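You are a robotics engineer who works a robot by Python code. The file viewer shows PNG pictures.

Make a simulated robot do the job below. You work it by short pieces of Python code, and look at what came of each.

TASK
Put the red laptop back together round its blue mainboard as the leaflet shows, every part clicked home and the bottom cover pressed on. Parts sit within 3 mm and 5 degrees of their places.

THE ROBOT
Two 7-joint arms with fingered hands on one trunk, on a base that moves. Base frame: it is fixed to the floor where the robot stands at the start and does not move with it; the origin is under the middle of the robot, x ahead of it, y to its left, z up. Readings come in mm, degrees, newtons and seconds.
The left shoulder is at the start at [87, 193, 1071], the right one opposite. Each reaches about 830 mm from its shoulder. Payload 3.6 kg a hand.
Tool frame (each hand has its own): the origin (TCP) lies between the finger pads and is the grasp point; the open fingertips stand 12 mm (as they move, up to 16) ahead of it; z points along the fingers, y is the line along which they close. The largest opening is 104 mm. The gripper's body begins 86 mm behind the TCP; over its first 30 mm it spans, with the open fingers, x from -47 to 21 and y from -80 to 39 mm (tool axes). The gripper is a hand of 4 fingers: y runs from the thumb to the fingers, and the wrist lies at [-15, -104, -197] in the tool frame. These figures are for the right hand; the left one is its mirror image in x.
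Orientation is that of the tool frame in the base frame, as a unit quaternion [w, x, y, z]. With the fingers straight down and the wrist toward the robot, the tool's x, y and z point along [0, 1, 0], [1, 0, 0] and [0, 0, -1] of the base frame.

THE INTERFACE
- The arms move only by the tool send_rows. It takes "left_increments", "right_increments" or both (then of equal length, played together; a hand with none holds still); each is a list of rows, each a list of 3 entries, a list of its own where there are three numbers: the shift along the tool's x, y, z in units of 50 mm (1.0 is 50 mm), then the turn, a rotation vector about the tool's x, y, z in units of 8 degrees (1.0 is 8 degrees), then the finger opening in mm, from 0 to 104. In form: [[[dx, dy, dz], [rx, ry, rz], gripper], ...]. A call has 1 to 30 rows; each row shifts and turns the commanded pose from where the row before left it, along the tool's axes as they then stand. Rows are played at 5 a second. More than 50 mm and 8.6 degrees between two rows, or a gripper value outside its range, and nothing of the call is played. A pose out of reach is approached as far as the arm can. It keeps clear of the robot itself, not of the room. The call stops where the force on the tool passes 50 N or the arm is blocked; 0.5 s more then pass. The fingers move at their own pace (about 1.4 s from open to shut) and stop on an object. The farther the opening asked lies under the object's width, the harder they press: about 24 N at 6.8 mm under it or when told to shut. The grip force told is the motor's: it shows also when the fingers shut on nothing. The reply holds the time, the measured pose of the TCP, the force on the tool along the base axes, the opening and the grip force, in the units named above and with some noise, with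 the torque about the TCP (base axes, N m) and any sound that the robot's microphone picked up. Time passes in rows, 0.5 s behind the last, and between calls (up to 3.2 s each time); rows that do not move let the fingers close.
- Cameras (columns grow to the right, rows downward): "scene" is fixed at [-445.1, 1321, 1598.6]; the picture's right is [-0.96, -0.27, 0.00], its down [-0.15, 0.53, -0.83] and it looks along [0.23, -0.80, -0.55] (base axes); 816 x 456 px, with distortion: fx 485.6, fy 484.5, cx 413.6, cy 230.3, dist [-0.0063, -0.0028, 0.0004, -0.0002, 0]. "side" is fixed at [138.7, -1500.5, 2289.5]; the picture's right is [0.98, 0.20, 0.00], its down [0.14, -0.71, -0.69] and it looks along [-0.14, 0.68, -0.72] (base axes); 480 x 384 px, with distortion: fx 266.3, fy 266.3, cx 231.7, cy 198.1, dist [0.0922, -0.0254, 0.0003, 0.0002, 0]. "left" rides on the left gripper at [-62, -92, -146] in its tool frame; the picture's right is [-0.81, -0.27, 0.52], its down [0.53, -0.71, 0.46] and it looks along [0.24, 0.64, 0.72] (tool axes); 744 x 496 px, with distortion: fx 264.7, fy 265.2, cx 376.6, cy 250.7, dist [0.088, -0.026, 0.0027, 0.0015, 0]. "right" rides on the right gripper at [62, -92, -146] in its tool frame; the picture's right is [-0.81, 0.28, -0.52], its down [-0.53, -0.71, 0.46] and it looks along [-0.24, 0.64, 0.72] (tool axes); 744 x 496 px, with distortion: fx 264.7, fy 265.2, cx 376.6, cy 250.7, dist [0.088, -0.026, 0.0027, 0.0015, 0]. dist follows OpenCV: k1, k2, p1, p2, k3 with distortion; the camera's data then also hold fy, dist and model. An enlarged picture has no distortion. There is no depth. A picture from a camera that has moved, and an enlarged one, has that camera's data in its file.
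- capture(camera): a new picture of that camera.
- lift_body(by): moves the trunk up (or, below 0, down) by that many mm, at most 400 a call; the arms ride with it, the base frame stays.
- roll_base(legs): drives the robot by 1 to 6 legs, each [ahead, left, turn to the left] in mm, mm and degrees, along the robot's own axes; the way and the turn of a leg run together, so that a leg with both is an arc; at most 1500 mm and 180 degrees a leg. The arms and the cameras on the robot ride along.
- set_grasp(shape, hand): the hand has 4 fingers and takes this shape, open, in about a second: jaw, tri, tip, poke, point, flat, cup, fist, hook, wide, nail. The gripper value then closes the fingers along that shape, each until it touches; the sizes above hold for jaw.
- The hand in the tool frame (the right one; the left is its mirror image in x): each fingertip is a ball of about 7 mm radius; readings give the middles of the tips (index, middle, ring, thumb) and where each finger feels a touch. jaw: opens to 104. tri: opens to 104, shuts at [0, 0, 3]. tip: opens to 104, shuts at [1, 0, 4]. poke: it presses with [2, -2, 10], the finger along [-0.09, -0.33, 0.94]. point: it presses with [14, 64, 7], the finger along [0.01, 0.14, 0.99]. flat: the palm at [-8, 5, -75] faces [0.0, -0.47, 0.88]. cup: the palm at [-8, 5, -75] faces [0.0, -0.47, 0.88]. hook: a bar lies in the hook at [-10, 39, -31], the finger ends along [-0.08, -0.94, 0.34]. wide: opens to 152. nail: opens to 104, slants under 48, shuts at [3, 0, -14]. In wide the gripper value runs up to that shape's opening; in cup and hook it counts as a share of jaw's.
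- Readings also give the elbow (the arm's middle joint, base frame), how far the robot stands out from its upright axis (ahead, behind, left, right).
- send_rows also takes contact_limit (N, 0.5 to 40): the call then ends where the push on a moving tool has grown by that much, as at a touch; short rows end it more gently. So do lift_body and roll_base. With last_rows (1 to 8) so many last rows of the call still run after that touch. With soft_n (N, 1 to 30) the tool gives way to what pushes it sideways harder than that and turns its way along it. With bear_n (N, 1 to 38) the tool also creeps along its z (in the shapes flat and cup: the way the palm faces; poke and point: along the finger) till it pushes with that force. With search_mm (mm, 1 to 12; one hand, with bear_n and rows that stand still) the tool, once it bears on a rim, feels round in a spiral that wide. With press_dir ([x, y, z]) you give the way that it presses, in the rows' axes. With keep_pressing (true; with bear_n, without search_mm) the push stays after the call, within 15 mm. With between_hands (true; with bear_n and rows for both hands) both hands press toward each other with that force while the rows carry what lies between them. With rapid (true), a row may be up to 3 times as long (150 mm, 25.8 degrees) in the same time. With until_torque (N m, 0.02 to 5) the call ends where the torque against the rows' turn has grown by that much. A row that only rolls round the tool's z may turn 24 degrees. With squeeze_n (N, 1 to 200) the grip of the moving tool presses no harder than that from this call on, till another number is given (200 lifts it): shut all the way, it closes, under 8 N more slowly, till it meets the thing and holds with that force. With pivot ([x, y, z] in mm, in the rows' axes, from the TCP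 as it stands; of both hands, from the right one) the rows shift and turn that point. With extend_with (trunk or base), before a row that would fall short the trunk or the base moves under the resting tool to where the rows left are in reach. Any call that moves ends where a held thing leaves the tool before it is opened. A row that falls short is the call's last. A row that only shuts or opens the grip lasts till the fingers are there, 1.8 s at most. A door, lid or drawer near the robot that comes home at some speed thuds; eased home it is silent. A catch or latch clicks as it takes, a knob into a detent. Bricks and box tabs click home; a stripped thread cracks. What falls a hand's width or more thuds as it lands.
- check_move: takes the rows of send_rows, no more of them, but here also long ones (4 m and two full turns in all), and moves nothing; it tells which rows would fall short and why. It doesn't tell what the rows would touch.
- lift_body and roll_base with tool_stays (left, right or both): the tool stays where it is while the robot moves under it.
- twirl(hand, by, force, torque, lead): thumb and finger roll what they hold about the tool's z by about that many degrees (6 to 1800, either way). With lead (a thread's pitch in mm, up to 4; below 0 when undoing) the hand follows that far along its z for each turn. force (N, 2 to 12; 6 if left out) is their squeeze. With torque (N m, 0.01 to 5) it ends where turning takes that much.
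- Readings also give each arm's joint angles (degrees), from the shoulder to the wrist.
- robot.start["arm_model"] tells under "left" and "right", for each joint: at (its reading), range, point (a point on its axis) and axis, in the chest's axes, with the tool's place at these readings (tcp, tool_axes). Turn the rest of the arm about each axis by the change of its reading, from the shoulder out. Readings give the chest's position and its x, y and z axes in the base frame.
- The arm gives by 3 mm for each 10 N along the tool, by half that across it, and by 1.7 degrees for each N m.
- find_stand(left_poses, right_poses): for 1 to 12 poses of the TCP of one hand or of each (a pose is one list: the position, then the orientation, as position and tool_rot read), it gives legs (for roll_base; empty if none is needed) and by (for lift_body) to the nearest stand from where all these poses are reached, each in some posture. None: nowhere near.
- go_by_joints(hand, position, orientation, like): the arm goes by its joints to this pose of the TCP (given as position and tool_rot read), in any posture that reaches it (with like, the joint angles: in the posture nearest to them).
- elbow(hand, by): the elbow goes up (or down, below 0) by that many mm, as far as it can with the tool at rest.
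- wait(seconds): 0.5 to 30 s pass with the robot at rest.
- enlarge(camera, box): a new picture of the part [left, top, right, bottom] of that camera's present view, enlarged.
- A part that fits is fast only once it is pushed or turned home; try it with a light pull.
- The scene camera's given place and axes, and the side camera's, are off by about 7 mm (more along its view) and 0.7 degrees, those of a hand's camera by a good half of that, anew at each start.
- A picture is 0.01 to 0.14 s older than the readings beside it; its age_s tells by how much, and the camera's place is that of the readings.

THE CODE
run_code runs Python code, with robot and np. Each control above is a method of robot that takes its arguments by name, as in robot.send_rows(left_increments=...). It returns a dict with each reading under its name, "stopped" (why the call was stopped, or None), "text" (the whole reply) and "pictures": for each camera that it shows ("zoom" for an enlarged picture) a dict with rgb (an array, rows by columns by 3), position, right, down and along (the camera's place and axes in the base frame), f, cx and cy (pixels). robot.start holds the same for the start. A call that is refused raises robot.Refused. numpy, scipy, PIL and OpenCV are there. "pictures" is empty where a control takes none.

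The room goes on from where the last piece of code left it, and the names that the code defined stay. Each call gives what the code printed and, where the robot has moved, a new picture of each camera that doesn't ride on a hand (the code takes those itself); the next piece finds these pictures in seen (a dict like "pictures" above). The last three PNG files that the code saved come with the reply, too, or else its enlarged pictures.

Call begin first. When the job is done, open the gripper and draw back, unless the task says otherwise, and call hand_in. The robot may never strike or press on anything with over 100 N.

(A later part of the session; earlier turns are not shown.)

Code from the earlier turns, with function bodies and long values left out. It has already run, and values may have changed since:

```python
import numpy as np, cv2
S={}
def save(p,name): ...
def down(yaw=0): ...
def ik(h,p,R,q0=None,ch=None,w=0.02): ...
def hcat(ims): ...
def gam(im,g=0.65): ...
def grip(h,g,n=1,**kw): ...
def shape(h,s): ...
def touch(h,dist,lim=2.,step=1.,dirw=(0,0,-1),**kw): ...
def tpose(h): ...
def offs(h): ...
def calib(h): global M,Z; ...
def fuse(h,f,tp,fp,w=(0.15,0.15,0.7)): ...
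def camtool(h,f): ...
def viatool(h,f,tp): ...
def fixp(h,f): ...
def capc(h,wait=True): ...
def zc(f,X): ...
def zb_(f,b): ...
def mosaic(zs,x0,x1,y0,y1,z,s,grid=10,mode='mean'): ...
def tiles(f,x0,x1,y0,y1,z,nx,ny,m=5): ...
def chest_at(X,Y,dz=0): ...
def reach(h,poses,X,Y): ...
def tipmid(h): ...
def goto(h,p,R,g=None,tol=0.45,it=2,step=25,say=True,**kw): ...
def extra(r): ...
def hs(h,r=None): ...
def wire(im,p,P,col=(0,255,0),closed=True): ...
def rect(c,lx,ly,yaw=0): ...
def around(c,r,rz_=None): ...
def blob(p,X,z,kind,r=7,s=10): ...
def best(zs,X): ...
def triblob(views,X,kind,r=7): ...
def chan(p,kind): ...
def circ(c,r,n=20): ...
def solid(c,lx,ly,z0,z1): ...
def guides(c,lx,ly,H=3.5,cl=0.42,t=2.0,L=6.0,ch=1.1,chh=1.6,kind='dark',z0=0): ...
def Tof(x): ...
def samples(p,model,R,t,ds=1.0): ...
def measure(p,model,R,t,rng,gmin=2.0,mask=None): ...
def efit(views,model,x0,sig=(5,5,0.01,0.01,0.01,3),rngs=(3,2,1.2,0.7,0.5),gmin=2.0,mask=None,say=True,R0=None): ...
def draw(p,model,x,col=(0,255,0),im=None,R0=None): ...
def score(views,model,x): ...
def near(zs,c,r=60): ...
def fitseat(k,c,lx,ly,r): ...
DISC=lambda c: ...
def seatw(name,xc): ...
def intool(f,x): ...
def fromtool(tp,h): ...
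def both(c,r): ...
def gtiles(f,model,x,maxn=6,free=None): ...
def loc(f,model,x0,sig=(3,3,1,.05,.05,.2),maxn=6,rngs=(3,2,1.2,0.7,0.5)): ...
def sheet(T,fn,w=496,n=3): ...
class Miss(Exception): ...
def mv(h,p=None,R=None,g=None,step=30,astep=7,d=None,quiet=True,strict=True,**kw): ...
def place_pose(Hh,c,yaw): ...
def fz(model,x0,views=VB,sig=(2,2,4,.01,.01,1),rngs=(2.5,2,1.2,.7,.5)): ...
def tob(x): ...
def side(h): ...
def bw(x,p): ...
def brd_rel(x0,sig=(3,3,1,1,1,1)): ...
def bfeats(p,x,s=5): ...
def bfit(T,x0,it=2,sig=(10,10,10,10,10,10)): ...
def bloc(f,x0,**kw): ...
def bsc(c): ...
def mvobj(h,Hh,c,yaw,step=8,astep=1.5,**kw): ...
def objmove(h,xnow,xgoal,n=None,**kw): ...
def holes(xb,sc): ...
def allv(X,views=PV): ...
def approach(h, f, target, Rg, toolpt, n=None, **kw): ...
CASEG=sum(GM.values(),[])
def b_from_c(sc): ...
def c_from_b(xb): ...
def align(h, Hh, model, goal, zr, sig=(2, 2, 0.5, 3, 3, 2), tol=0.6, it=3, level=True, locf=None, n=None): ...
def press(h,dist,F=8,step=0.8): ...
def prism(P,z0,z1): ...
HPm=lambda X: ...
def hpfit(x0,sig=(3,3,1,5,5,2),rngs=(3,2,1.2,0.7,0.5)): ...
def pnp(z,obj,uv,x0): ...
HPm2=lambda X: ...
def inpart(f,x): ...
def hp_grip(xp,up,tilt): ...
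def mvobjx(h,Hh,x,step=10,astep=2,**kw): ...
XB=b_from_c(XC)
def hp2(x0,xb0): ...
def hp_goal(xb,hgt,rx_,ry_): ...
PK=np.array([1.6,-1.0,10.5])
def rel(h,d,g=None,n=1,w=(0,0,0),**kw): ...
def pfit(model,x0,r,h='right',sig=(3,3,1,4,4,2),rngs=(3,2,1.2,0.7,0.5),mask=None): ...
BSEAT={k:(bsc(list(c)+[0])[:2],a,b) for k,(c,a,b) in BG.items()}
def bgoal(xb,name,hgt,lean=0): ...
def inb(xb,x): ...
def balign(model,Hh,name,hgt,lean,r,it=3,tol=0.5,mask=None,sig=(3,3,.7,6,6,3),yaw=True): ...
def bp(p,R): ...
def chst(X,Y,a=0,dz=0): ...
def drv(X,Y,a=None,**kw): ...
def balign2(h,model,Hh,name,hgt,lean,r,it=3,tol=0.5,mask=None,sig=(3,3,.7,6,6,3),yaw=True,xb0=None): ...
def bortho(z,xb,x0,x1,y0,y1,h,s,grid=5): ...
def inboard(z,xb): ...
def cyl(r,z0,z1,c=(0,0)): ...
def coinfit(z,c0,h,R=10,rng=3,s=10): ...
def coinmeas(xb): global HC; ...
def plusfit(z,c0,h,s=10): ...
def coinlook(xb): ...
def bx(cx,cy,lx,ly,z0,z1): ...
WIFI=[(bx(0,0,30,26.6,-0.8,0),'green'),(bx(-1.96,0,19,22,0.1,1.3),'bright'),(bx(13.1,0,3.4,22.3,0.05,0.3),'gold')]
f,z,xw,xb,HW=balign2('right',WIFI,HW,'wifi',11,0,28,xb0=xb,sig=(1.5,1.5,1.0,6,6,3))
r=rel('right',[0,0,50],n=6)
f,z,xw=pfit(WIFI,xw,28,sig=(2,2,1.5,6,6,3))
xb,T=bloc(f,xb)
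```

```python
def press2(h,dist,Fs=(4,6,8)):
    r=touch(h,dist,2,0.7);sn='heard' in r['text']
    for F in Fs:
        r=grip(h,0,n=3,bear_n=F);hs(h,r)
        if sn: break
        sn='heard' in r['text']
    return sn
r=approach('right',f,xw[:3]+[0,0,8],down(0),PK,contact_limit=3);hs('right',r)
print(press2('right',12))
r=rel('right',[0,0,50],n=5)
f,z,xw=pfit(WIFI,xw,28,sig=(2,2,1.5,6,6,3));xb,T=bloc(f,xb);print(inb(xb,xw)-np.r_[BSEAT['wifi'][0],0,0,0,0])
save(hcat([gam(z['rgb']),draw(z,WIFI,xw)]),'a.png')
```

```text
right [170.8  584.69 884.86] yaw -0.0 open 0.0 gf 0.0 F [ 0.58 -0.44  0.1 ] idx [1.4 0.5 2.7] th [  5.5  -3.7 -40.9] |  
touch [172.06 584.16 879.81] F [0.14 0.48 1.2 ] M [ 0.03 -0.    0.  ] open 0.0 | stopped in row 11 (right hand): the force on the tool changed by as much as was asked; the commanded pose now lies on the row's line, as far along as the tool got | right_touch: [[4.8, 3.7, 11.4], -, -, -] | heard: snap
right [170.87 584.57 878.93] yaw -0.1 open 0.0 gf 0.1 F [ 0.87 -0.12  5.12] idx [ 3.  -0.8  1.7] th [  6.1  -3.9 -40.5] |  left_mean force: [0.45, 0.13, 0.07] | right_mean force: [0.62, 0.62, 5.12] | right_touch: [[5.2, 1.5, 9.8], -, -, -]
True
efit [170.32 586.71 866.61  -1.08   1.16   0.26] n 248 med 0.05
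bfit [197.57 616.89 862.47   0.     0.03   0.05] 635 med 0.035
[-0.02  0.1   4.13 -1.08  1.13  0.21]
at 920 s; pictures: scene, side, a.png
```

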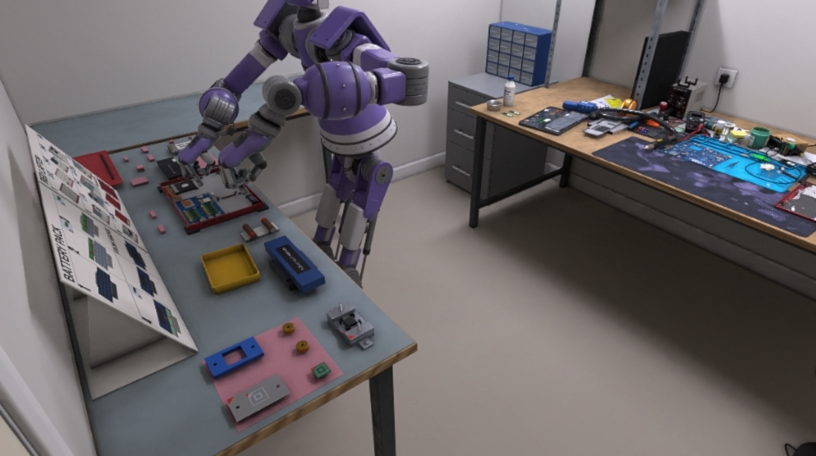

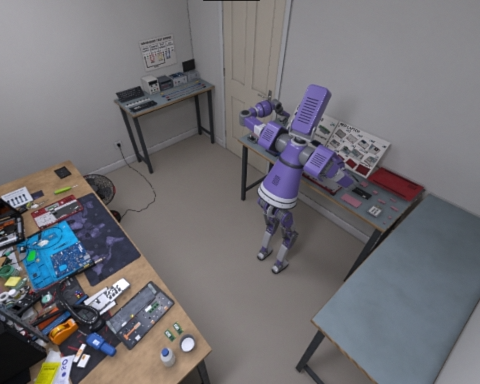

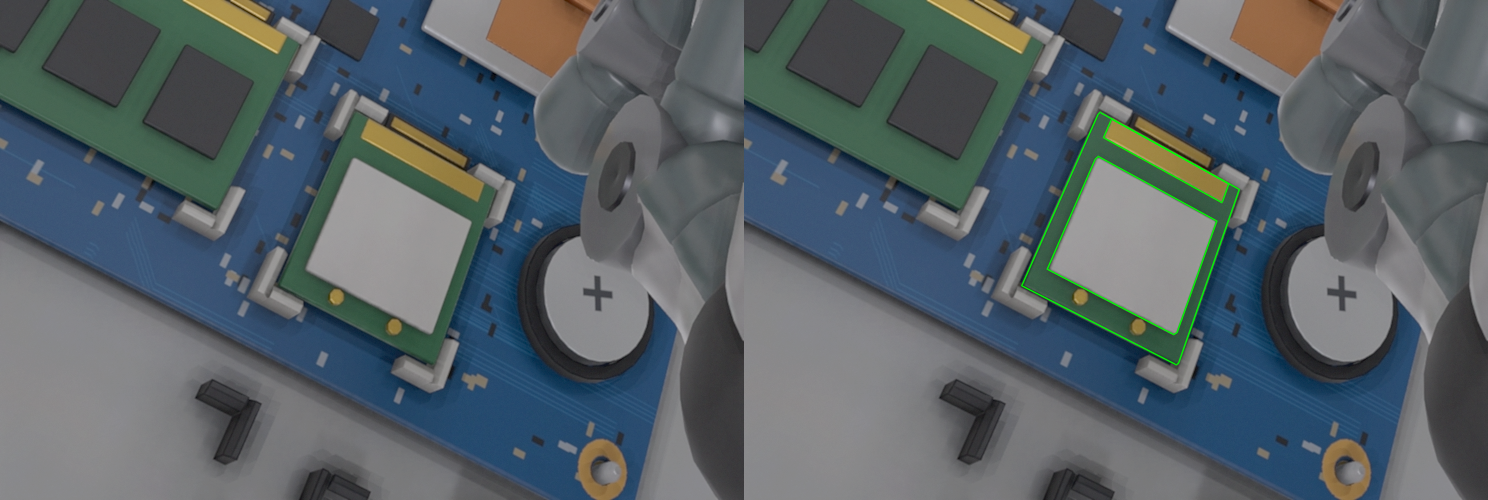

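```python
shape('right','tri');print(S['right_fingertips'])
r=grip('right',66,n=3);print(S['right_fingertips'])
VD=[]
for p,a in(([150,570,975],0),([140,560,965],70),([150,440,975],10)):
    r=mv('right',p,down(a));hs('right',r)
    f=capc('right');xb,T=bloc(f,XB);sc=c_from_b(xb)
    T=tiles(f,35,165,400,715,860,2,5);VD.append((f,T,xb))
    print(sc,loc(f,CASEG,sc)[0])
save(hcat([mosaic(T,30,180,560,720,863.8,4.5,10,'first') for f,T,xb in VD[:2]]),'a.png')
save(mosaic(VD[2][1],30,180,390,620,863.8,4.5,10,'first'),'b.png')
```

```text
[[7.8, 53.7, 4.1], [-9.0, 52.5, 4.0], [-25.0, -6.6, -54.8], [0.0, -57.6, 2.3]]
[[9.1, 39.6, 3.9], [-8.4, 39.6, 4.5], [-25.0, -6.6, -54.8], [-0.2, -40.9, 2.9]]
right [149.19 570.13 975.94] yaw 0.0 open 66.2 gf 0.0 F [ 0.28 -0.04  0.1 ] idx [ 9.1 39.6  3.9] th [ -0.2 -40.9   2.9] |  
bfit [197.71 616.7  862.11   0.01  -0.05   0.02] 791 med 0.033
efit [147.61 554.43 859.21   0.04  -0.03  -0.03] n 605 med 0.09
[147.79 554.01 859.05   0.01  -0.05  -0.  ] [147.61 554.43 859.21   0.04  -0.03  -0.03]
right [141.01 560.06 965.21] yaw 70.1 open 66.2 gf 0.1 F [-0.13 -0.98  1.  ] idx [ 9.1 39.6  3.9] th [ -0.2 -40.9   2.9] |  
bfit [198.13 617.79 862.07  -0.07  -0.01   0.05] 432 med 0.022
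efit [148.06 554.99 859.16  -0.04   0.02   0.03] n 613 med 0.07
[148.25 555.07 859.13  -0.07  -0.01   0.03] [148.06 554.99 859.16  -0.04   0.02   0.03]
right [149.3  439.03 975.09] yaw 9.7 open 66.2 gf 0.1 F [ 0.58  0.06 -0.2 ] idx [ 9.1 39.6  3.9] th [ -0.2 -40.9   2.9] |  
bfit [197.2  618.18 861.91   0.02   0.09   0.13] 638 med 0.031
efit [147.17 555.21 858.92   0.05   0.07   0.07] n 500 med 0.05
[147.39 555.4  858.95   0.02   0.09   0.11] [147.17 555.21 858.92   0.05   0.07   0.07]
at 929 s; pictures: scene, side, a.png, b.png
```

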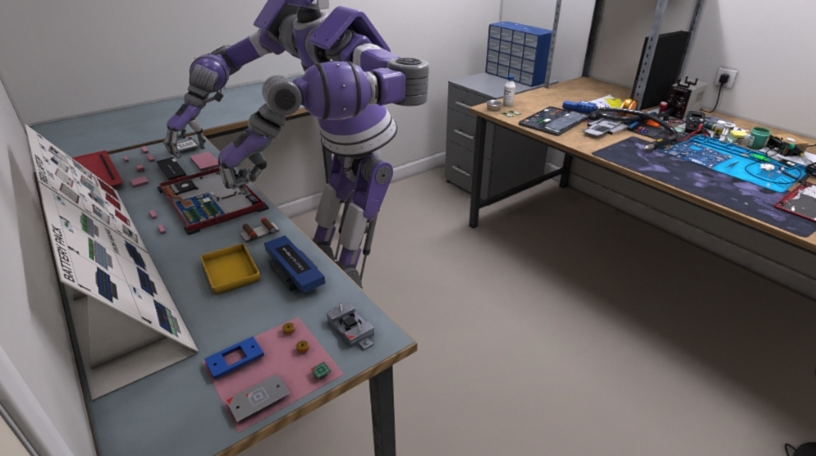

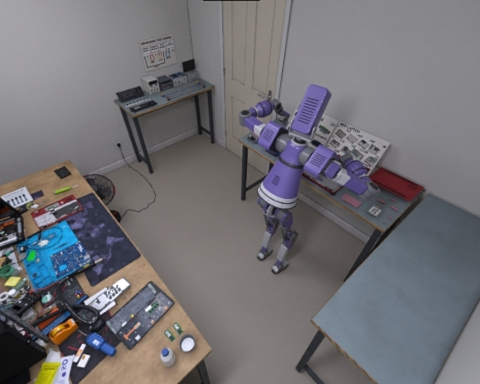

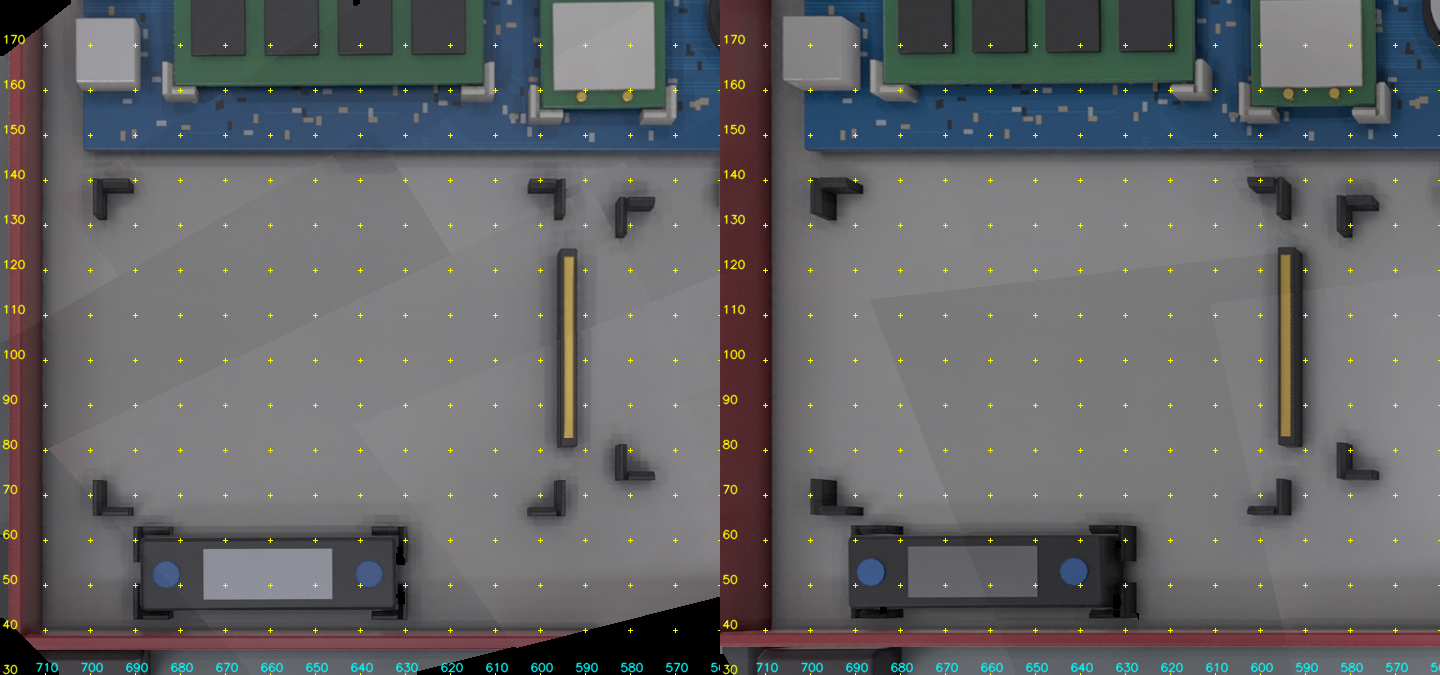

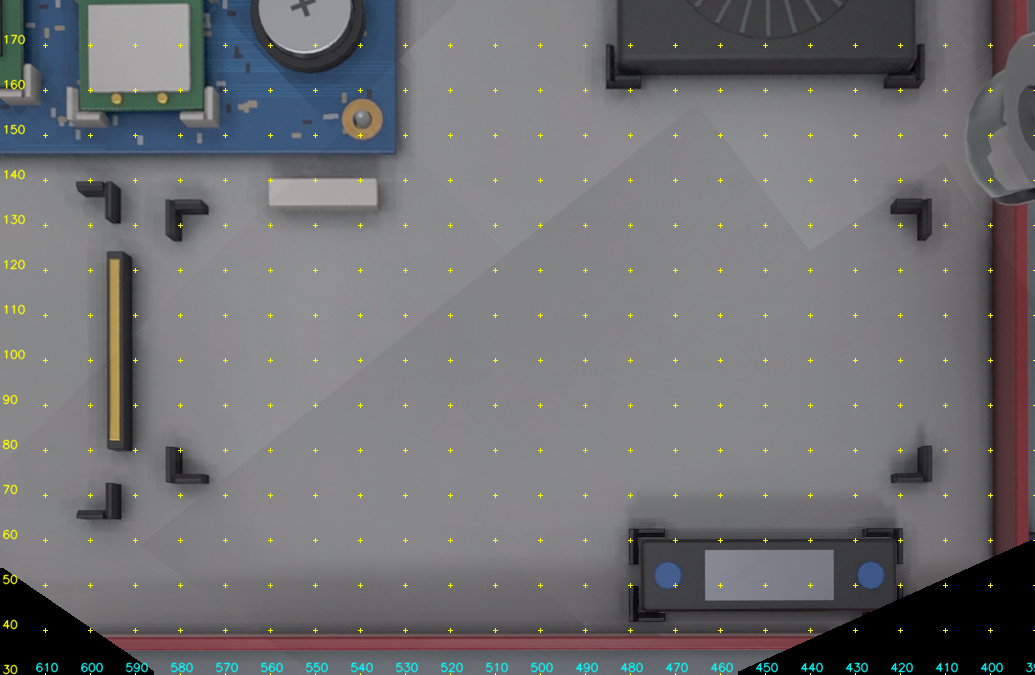

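```python
r=mv('right',[150,410,975],down(90),g=82)
drv(-275,300);hs('right')
VV=[]
for p,a in(([150,60,965],80),([132,111,915],90)):
    r=mv('right',p,down(a),g=82);hs('right',r)
    f=capc('right');z=zc(f,around([105,112,866],65,3));VV.append((f,z))
save(hcat([gam(z['rgb']) for f,z in VV]),'a.png')
save(hcat([mosaic([z],40,170,60,165,867.7,6,10) for f,z in VV]),'b.png')
print([z['position'] for f,z in VV])
```

```text
base [-274.01  295.91    0.45] None 
right [149.39 106.7  974.87] yaw 90.2 open 82.5 gf 0.1 F [0.44 0.08 0.5 ] idx [ 9.  47.6  4. ] th [  0.8 -48.8   2.9] | 
right [150.27  62.76 965.37] yaw 79.8 open 82.5 gf 0.0 F [-0.3  0.4 -0.2] idx [ 9.  47.6  4. ] th [  0.8 -48.8   2.9] |  
right [131.58 109.47 914.94] yaw 90.0 open 82.5 gf 0.2 F [ 0.38  0.16 -0.1 ] idx [ 9.  47.6  4. ] th [  0.8 -48.8   2.9] |  
[array([  72.19,  -11.52, 1103.86]), array([  68.95,   21.99, 1053.99])]
at 938 s; pictures: scene, side, a.png, b.png
```

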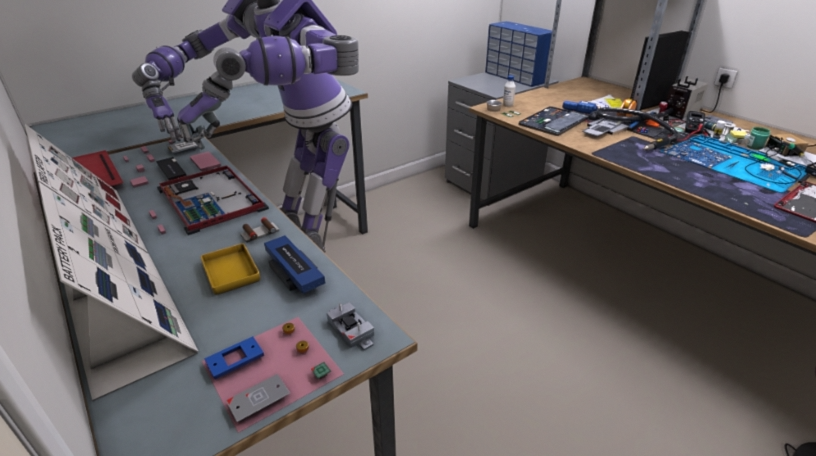

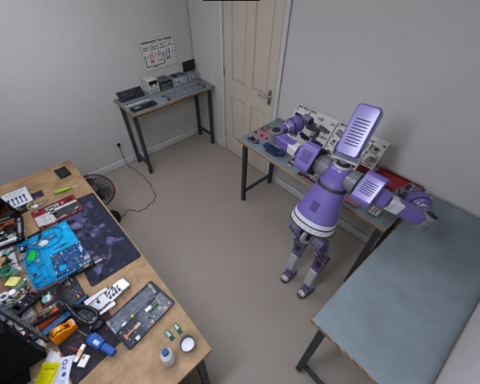

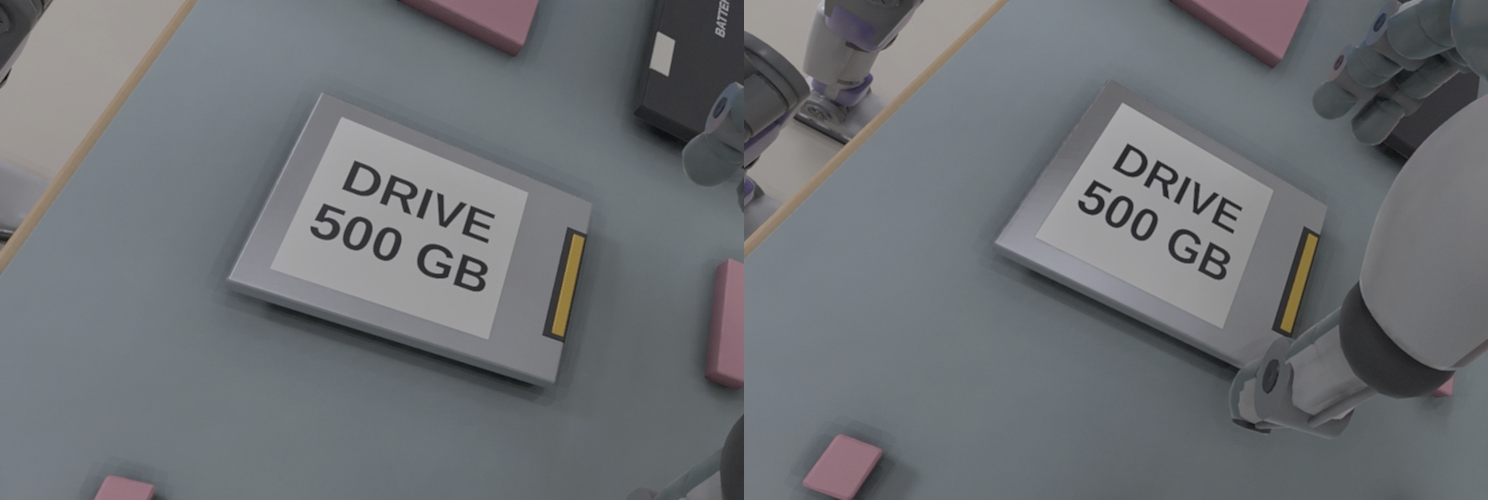

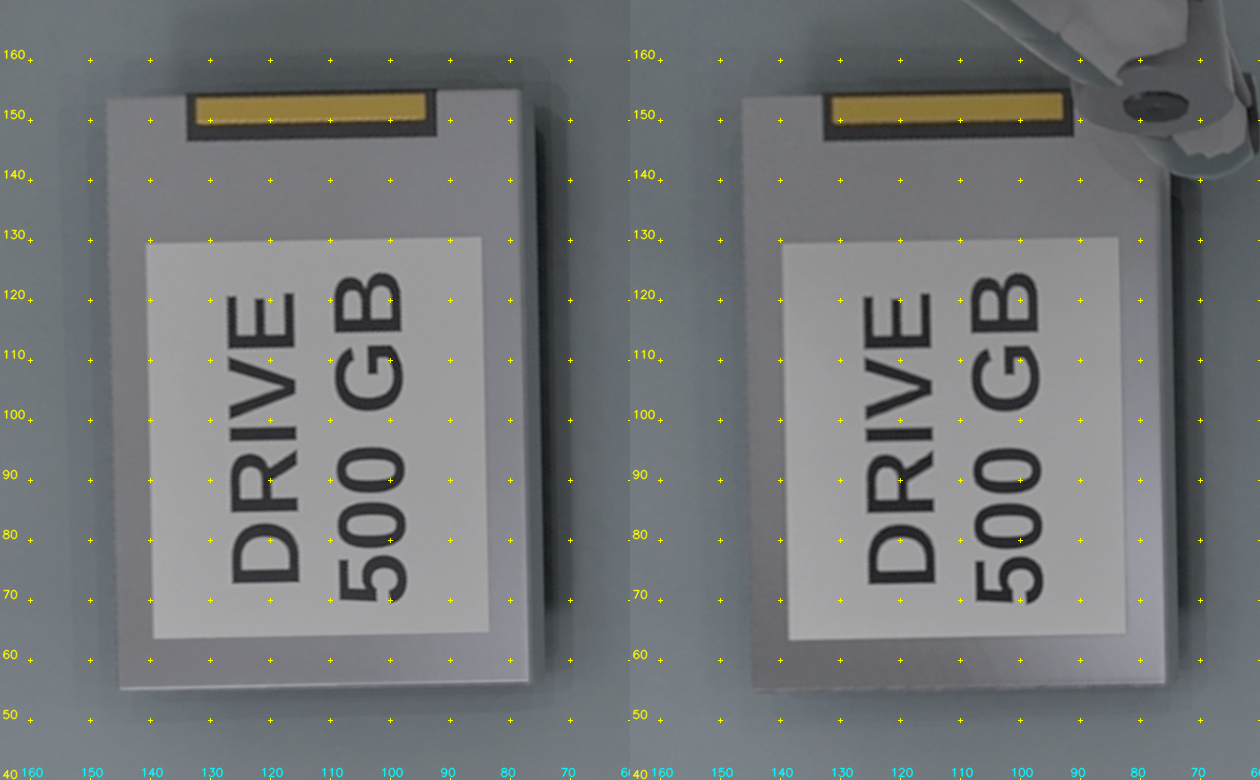

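```python
DRV=[(bx(-8,0,66,56,0.1,0.2),'bright'),(bx(45.8,0,7.8,42,0.1,0.2),'dark'),(bx(46.9,0,4.6,38.3,0.3,0.4),'gold')]
xd=np.array([105,112,867.7,0,0,1.])
for f,z in VV: print(efit([z],DRV,xd,sig=(2,2,3,.01,.01,2)))
xd=efit([z],DRV,xd,sig=(2,2,3,.01,.01,2))
i1=draw(z,DRV+[(bx(0,0,100,70,-7,0),'bright')],xd)
tp=np.array(S['right_fingertips']);print(tp)
r=grip('right',78,n=2);tp=np.array(S['right_fingertips']);print(tp)
mid=((tp[0]+tp[1])/2+tp[3])/2
r=approach('right',f,bw(xd,[27.5,0,10]),down(xd[5]+90),[tp[3][0],mid[1],3.5],contact_limit=2);hs('right',r)
f,z,xd=pfit(DRV,xd,62,sig=(2,2,1,.01,.01,2));print(intool(f,xd)[0])
save(hcat([i1,draw(z,DRV+[(bx(0,0,100,70,-7,0),'bright')],xd)]),'a.png')
```

```text
efit [105.14 112.59 867.03  -0.     0.     1.11] n 338 med 0.02
[105.14 112.59 867.03  -0.     0.     1.11]
efit [104.95 111.18 867.73  -0.    -0.     1.05] n 338 med 0.03
[104.95 111.18 867.73  -0.    -0.     1.05]
efit [104.95 111.18 867.73  -0.    -0.     1.05] n 338 med 0.03
[[  9.   47.6   4. ]
 [ -8.9  47.8   3.8]
 [-25.   -6.6 -54.8]
 [  0.8 -48.8   2.9]]
[[  7.8  45.5   4.3]
 [ -9.   46.7   3.7]
 [-25.   -6.6 -54.8]
 [ -0.1 -47.1   3.5]]
right [133.   113.45 881.4 ] yaw 91.0 open 79.1 gf 0.1 F [-0.5  0.5  0. ] idx [ 7.8 45.5  4.3] th [ -0.1 -47.1   3.5] |  
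efit [105.4  111.99 868.03  -0.     0.     1.14] n 312 med 0.01
[27.34 -0.81 13.36]
at 942 s; pictures: scene, side, a.png
```

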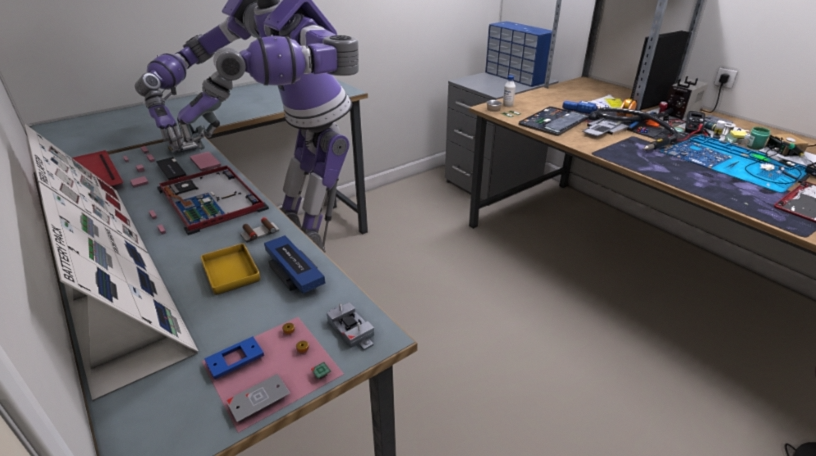

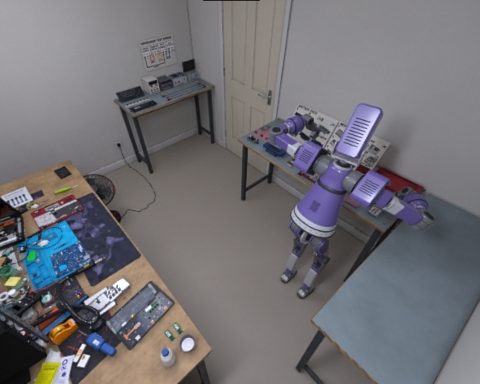

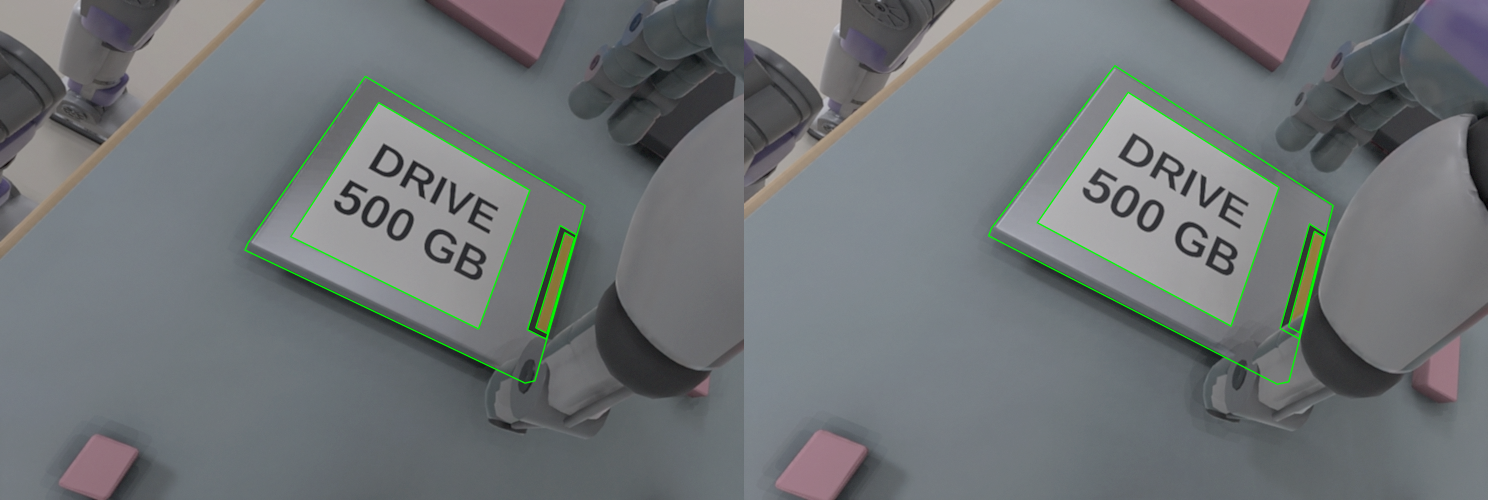

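```python
r=rel('right',[0,-0.3,-12.3],n=5,contact_limit=2);hs('right',r)
r=grip('right',0,n=4,squeeze_n=10);hs('right',r);print(S['right_fingertips'])
f,z,xd=pfit(DRV,xd,62,sig=(2,2,1,3,3,2));HD=intool(f,xd);print(HD[0])
i1=draw(z,DRV,xd)
r=rel('right',[0,0,6],n=3);hs('right',r)
r=grip('right',0,n=4);hs('right',r)
f,z,xd=pfit(DRV,fromtool(tpose('right'),HD),62,sig=(2,2,3,6,6,2));HD=intool(f,xd);print(HD[0])
save(hcat([i1,draw(z,DRV,xd)]),'a.png')
```

```text
right [133.16 111.86 869.42] yaw 91.0 open 79.1 gf 0.1 F [0.  0.  0.2] idx [ 7.8 45.5  4.3] th [ -0.1 -47.1   3.5] |  
right [133.16 111.86 869.47] yaw 91.0 open 64.8 gf 9.8 F [-0.05 -0.02 -0.01] idx [ 9.5 38.6  3. ] th [  0.  -41.2   3.5] |  left_mean force: [-0.11, 0.02, -0.2] | right_mean force: [-0.01, -0.05, -0.01] | right_touch: [[8.8, 34.4, 3.9], [-9.0, 33.8, 4.1], -, [-0.7, -37.0, 3.1]]
[[9.5, 38.6, 3.0], [-8.2, 38.7, 3.6], [-25.3, -6.0, -63.3], [0.0, -41.2, 3.5]]
efit [105.53 110.27 868.38  -0.17   0.09   1.06] n 243 med 0.02
[27.68 -1.3   1.01]
right [132.61 113.36 875.49] yaw 91.0 open 64.8 gf 9.9 F [ 0.07 -1.08 -0.8 ] idx [ 9.5 38.6  3. ] th [  0.  -41.2   3.5] |  right_touch: [[9.5, 34.1, 3.8], [-8.9, 33.1, 3.8], -, [-0.1, -36.3, 2.8]]
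right [132.25 112.99 874.7 ] yaw 91.0 open 64.8 gf 9.8 F [ 0.15 -0.1  -0.97] idx [ 9.5 38.6  3. ] th [  0.  -41.2   3.5] |  left_mean force: [0.07, 0.02, -0.11] | right_mean force: [0.17, 0.06, -0.97] | right_touch: [[8.8, 35.0, 4.9], [-9.1, 33.7, 3.5], -, [0.0, -36.0, 2.4]]
efit [104.46 110.85 871.52  -0.14  -4.37   1.23] n 243 med 0.02
[27.78 -1.49  3.21]
at 948 s; pictures: scene, side, a.png
```

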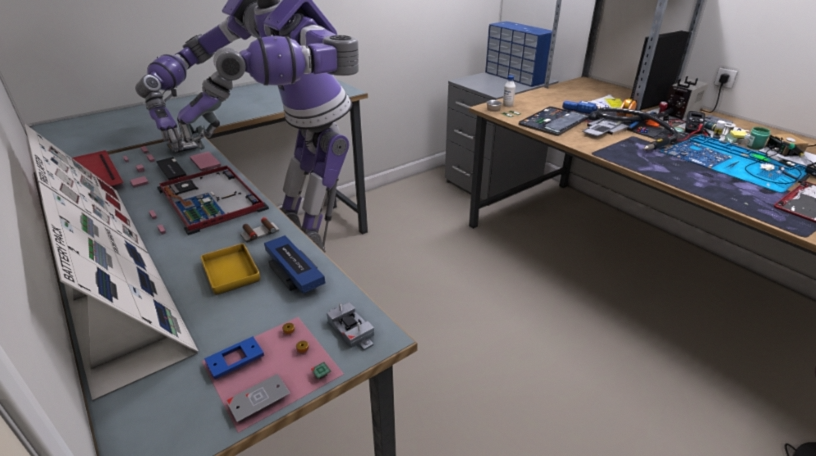

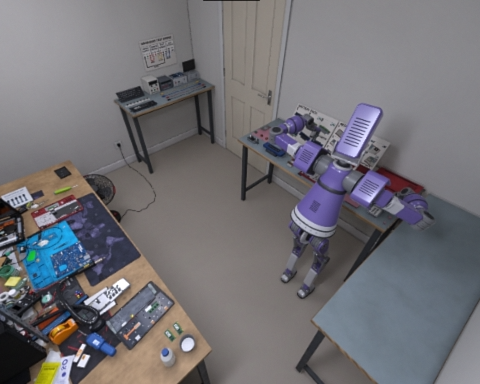

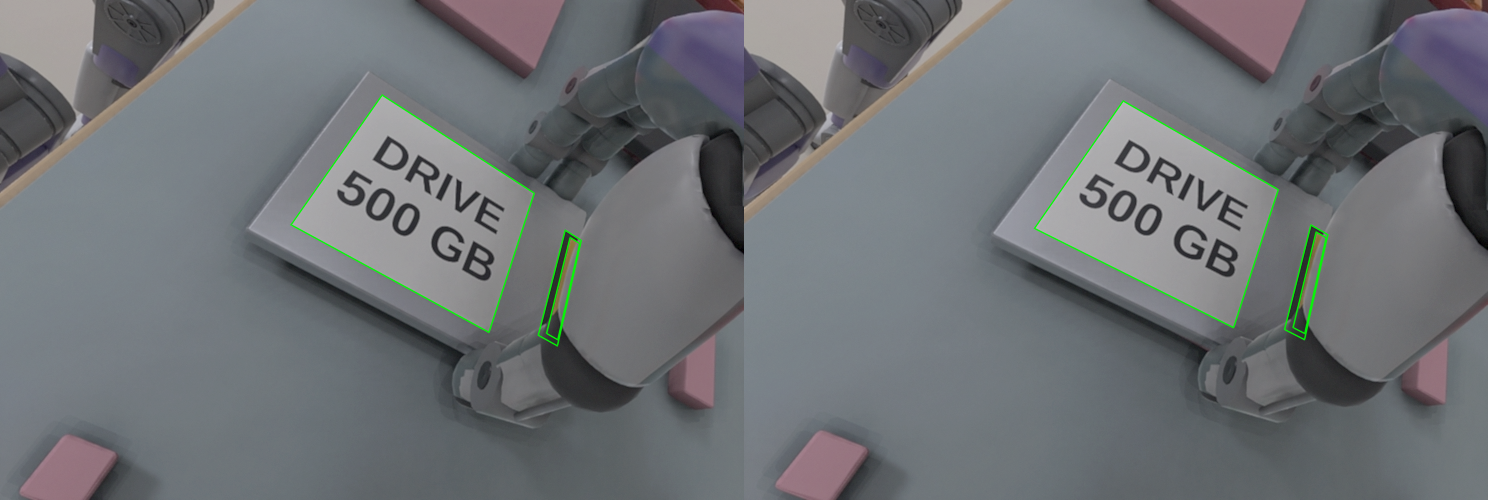

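```python
def dlook(n=4):
    global HD,f,z,xd
    r=grip('right',0,n=n);hs('right',r)
    f,z,xd=pfit(DRV,fromtool(tpose('right'),HD),62,sig=(2,2,3,6,6,2));HD=intool(f,xd);print(HD[0],S['right_fingertips'])
r=rel('right',[0,0,4],n=2);dlook()
dlook(10)
save(draw(z,DRV,xd),'a.png')
```

```text
right [132.98 112.24 879.11] yaw 91.0 open 64.8 gf 9.9 F [ 0.12 -0.11 -0.96] idx [ 9.5 38.6  3. ] th [  0.  -41.2   3.5] |  left_mean force: [0.0, 0.06, 0.11] | right_mean force: [0.16, 0.03, -0.96] | right_touch: [[9.4, 33.9, 3.7], [-8.3, 34.9, 4.2], -, [0.2, -36.2, 2.3]]
efit [104.82 110.5  875.54   0.11  -4.67   0.44] n 238 med 0.03
[28.29 -1.22  3.54] [[9.5, 38.6, 3.0], [-8.2, 38.7, 3.6], [-25.6, -4.5, -64.8], [1.1, -41.6, 3.3]]
right [132.98 112.24 879.11] yaw 91.0 open 65.2 gf 10.0 F [-0.09  0.18 -0.95] idx [ 9.5 38.6  3. ] th [  0.3 -41.9   3.1] |  left_mean force: [-0.06, -0.02, -0.04] | right_mean force: [-0.2, 0.04, -0.95] | right_touch: [[9.7, 34.1, 4.0], [-8.5, 33.5, 3.9], -, [-0.1, -36.1, 3.2]]
efit [105.68 109.79 875.5    0.08  -4.93   1.73] n 242 med 0.03
[27.43 -1.94  3.58] [[9.5, 38.6, 3.0], [-8.2, 38.7, 3.6], [-25.6, -4.5, -64.8], [-0.6, -42.6, 3.2]]
at 952 s; pictures: scene, side, a.png
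```

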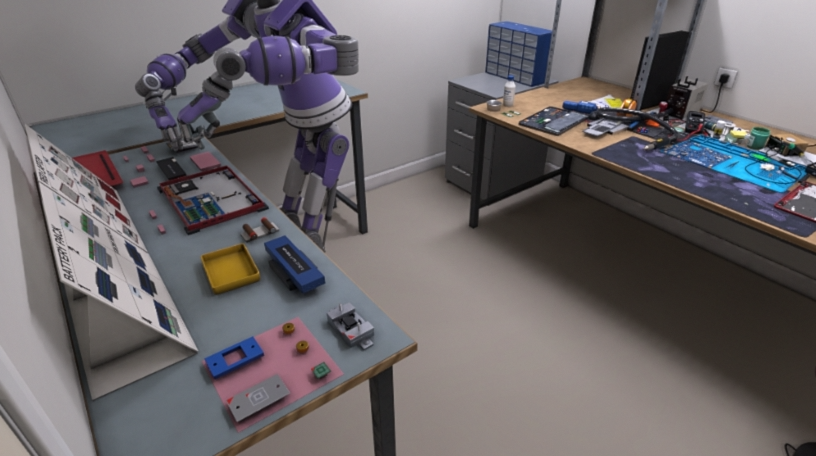

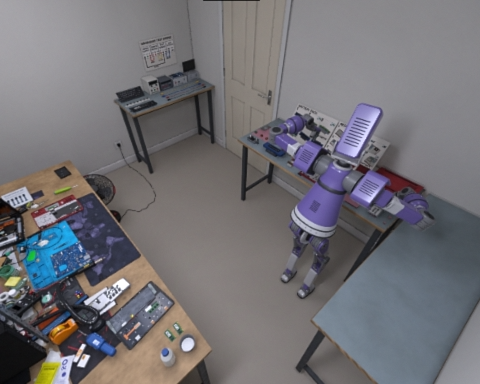

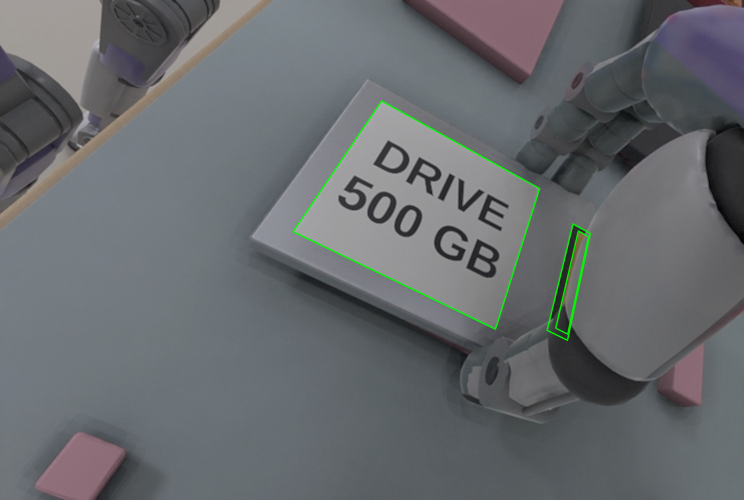

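```python
r=rel('right',[0,0,-9.6],n=6);hs('right',r)
r=grip('right',77,n=3);hs('right',r)
f,z,xd=pfit(DRV,np.r_[xd[:2],868.3,0,0,xd[5]],62,sig=(2,2,2,.1,.1,2));H=intool(f,xd);print(H[0])
r=approach('right',f,bw(xd,[26.3,0,0]),down(xd[5]+90),[0,-1,-0.4],n=3);hs('right',r)
r=grip('right',0,n=4,squeeze_n=12);hs('right',r);print(S['right_fingertips'])
f,z,xd=pfit(DRV,xd,62,sig=(2,2,1,3,3,2));HD=intool(f,xd);print(HD[0])
r=rel('right',[0,0,10],n=4);dlook();dlook(10)
save(draw(z,DRV,xd),'a.png')
```

```text
right [132.74 113.17 868.99] yaw 91.0 open 65.1 gf 10.0 F [-0.54  0.22  0.7 ] idx [ 9.5 38.6  3. ] th [  0.2 -41.    3.5] |  right_touch: [[8.6, 33.8, 3.5], [-9.7, 34.1, 4.2], -, [-0.2, -35.7, 2.3]]
right [132.65 113.16 869.05] yaw 91.0 open 77.1 gf 0.1 F [ 0.05 -0.1  -0.04] idx [ 9.1 45.1  4.4] th [ -0.5 -45.6   2.9] |  left_mean force: [-0.11, -0.07, -0.02] | right_mean force: [0.11, -0.02, -0.04]
efit [104.95 111.14 867.64   0.02   0.05   0.87] n 243 med 0.02
[27.58 -1.51  1.52]
right [131.92 112.24 867.38] yaw 91.0 open 77.1 gf 0.0 F [ 0.4 -0.7 -0.1] idx [ 9.1 45.1  4.4] th [ -0.5 -45.6   2.9] |  
right [132.01 112.81 867.24] yaw 91.0 open 64.6 gf 11.4 F [ 0.03  0.16 -0.1 ] idx [ 8.7 39.8  3.4] th [  0.1 -39.9   3.3] |  left_mean force: [-0.15, -0.03, -0.16] | right_mean force: [-0.11, 0.12, -0.1] | right_touch: [[9.0, 33.9, 4.5], [-9.3, 34.6, 5.5], -, [0.0, -35.4, 2.7]]
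[[8.7, 39.8, 3.4], [-9.6, 39.5, 3.6], [-25.5, -7.0, -64.3], [0.1, -39.9, 3.3]]
efit [104.95 111.93 868.1   -0.     0.17   1.09] n 223 med 0.01
[27.05 -0.54 -0.62]
right [131.43 111.6  877.69] yaw 91.0 open 64.7 gf 12.2 F [-0.05 -0.02 -0.86] idx [ 8.7 39.8  3.4] th [  0.1 -39.9   3.3] |  left_mean force: [0.3, 0.12, -0.31] | right_mean force: [-0.01, -0.05, -0.86] | right_touch: [[9.2, 35.5, 3.9], [-9.3, 34.1, 2.9], -, [-0.1, -35.3, 2.7]]
efit [104.1  110.51 876.8   -0.02  -3.05   1.09] n 218 med 0.02
[27.21 -0.54  0.95] [[8.7, 39.8, 3.4], [-9.6, 39.5, 3.6], [-24.9, -5.7, -65.2], [0.1, -39.9, 3.3]]
right [131.43 111.6  877.69] yaw 91.0 open 64.7 gf 12.4 F [-0.2   0.13 -0.82] idx [ 8.7 39.8  3.4] th [  0.1 -39.9   3.3] |  left_mean force: [-0.03, 0.01, 0.1] | right_mean force: [-0.22, -0.08, -0.82] | right_touch: [[8.9, 35.5, 4.1], [-9.5, 34.4, 5.0], -, [0.3, -35.0, 3.1]]
efit [104.1  110.51 876.83  -0.04  -3.04   1.1 ] n 220 med 0.02
[27.22 -0.55  0.92] [[8.7, 39.8, 3.4], [-9.6, 39.5, 3.6], [-24.9, -5.7, -65.2], [0.1, -39.9, 3.3]]
at 964 s; pictures: scene, side, a.png
```

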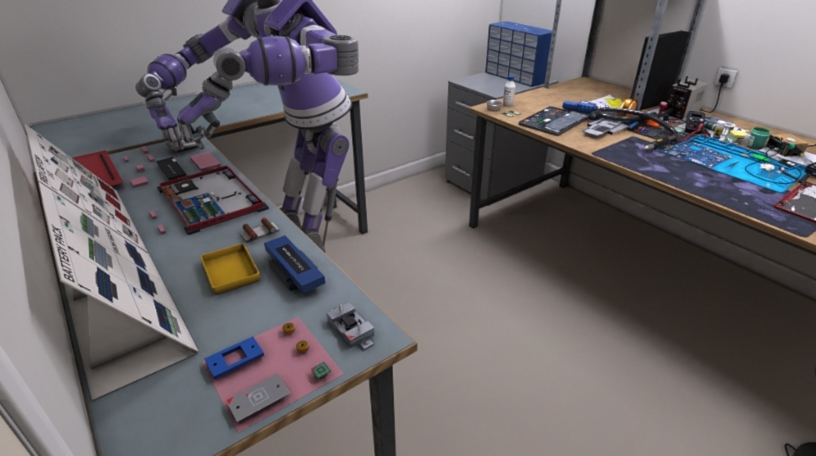

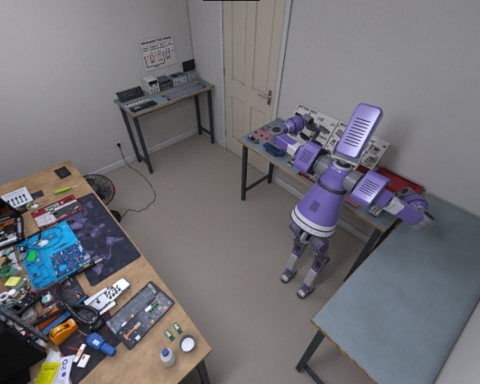

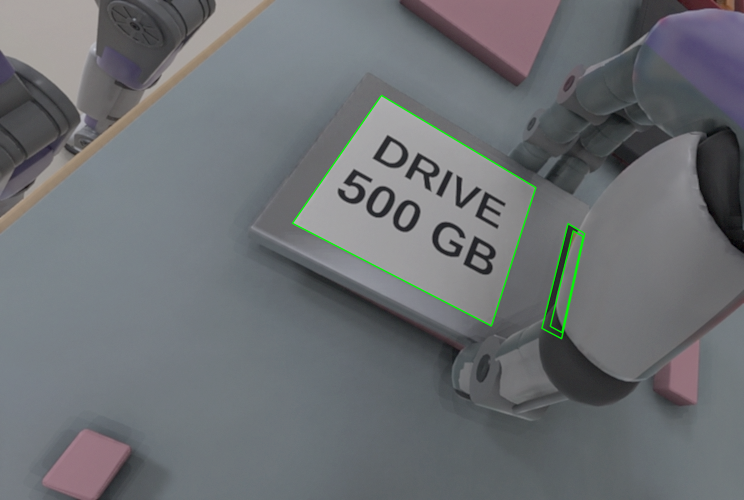

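```python
print([(X,Y,[round(float(v),1) for v in ik('right',np.array([102,620,875.]),down(0),ch=chst(X,Y,0,0))[1:]]) for X in(-280,-310) for Y in(620,700,760)])
r=rel('right',[0,0,32],n=6)
r=mv('right',[128,230,910],down(0),step=12,astep=3);hs('right',r)
dlook(2)
drv(-300,685);hs('right')
dlook(2)
xb,T=bloc(f,XB);sc=c_from_b(xb);print(sc,seatw('drive',sc),xd)
save(hcat([gam(f['rgb']),draw(z,DRV,xd)]),'a.png')
```

```text
[(-280, 620, [0.0, 24.3]), (-280, 700, [0.0, 20.8]), (-280, 760, [0.0, 18.1]), (-310, 620, [0.0, 26.3]), (-310, 700, [0.0, 26.1]), (-310, 760, [0.0, 23.4])]
right [127.72 230.35 909.86] yaw 0.2 open 65.5 gf 11.9 F [ 0.82  0.75 -1.2 ] idx [ 9.1 39.1  3.5] th [  0.4 -40.6   2.6] |  right_touch: [[9.5, 35.0, 3.9], [-9.3, 34.9, 3.6], -, [0.8, -35.7, 2.8]]
right [128.03 230.96 908.93] yaw 0.2 open 65.5 gf 12.1 F [ 0.16 -0.16 -1.07] idx [ 9.1 39.1  3.5] th [  0.4 -40.6   2.6] |  left_mean force: [0.21, -0.2, 0.14] | right_mean force: [0.22, 0.03, -1.07] | right_touch: [[8.9, 35.6, 3.5], [-9.1, 35.2, 3.7], -, [0.0, -35.1, 3.6]]
efit [127.31 258.24 906.67  -4.08  -3.76 -89.73] n 175 med 0.02
[27.23 -0.73  2.38] [[9.1, 39.1, 3.5], [-9.1, 38.9, 4.0], [-25.3, -3.6, -64.4], [0.4, -40.6, 2.6]]
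base [-298.04  688.82    0.25] None right_touch: [[8.8, 34.0, 3.9], [-8.8, 35.3, 4.7], -, [-0.3, -35.6, 2.9]]
right [103.57 616.69 909.1 ] yaw 0.0 open 64.6 gf 12.2 F [ 0.24  0.18 -1.2 ] idx [ 9.1 39.1  3.5] th [  0.4 -40.6   2.6] | 
right [103.59 616.56 909.09] yaw 0.0 open 64.6 gf 11.6 F [-0.29 -0.1  -1.06] idx [ 9.1 39.1  3.5] th [  0.4 -40.6   2.6] |  left_mean force: [-0.32, 0.45, -0.03] | right_mean force: [-0.09, -0.29, -1.06] | right_touch: [[8.6, 33.9, 3.8], [-9.1, 33.8, 4.2], -, [0.1, -35.9, 3.3]]
efit [102.92 643.56 907.8   -2.55  -2.78 -89.97] n 204 med 0.02
[27.11 -0.74  1.46] [[9.1, 39.1, 3.5], [-9.1, 38.9, 4.0], [-25.3, -3.6, -64.4], [0.4, -40.6, 2.6]]
bfit [197.4  615.98 862.08   0.05   0.06   0.08] 308 med 0.039
[147.54 553.24 859.07   0.05   0.06   0.06] [102.75 645.8  859.2 ] [102.92 643.56 907.8   -2.55  -2.78 -89.97]
at 979 s; pictures: scene, side, a.png
```

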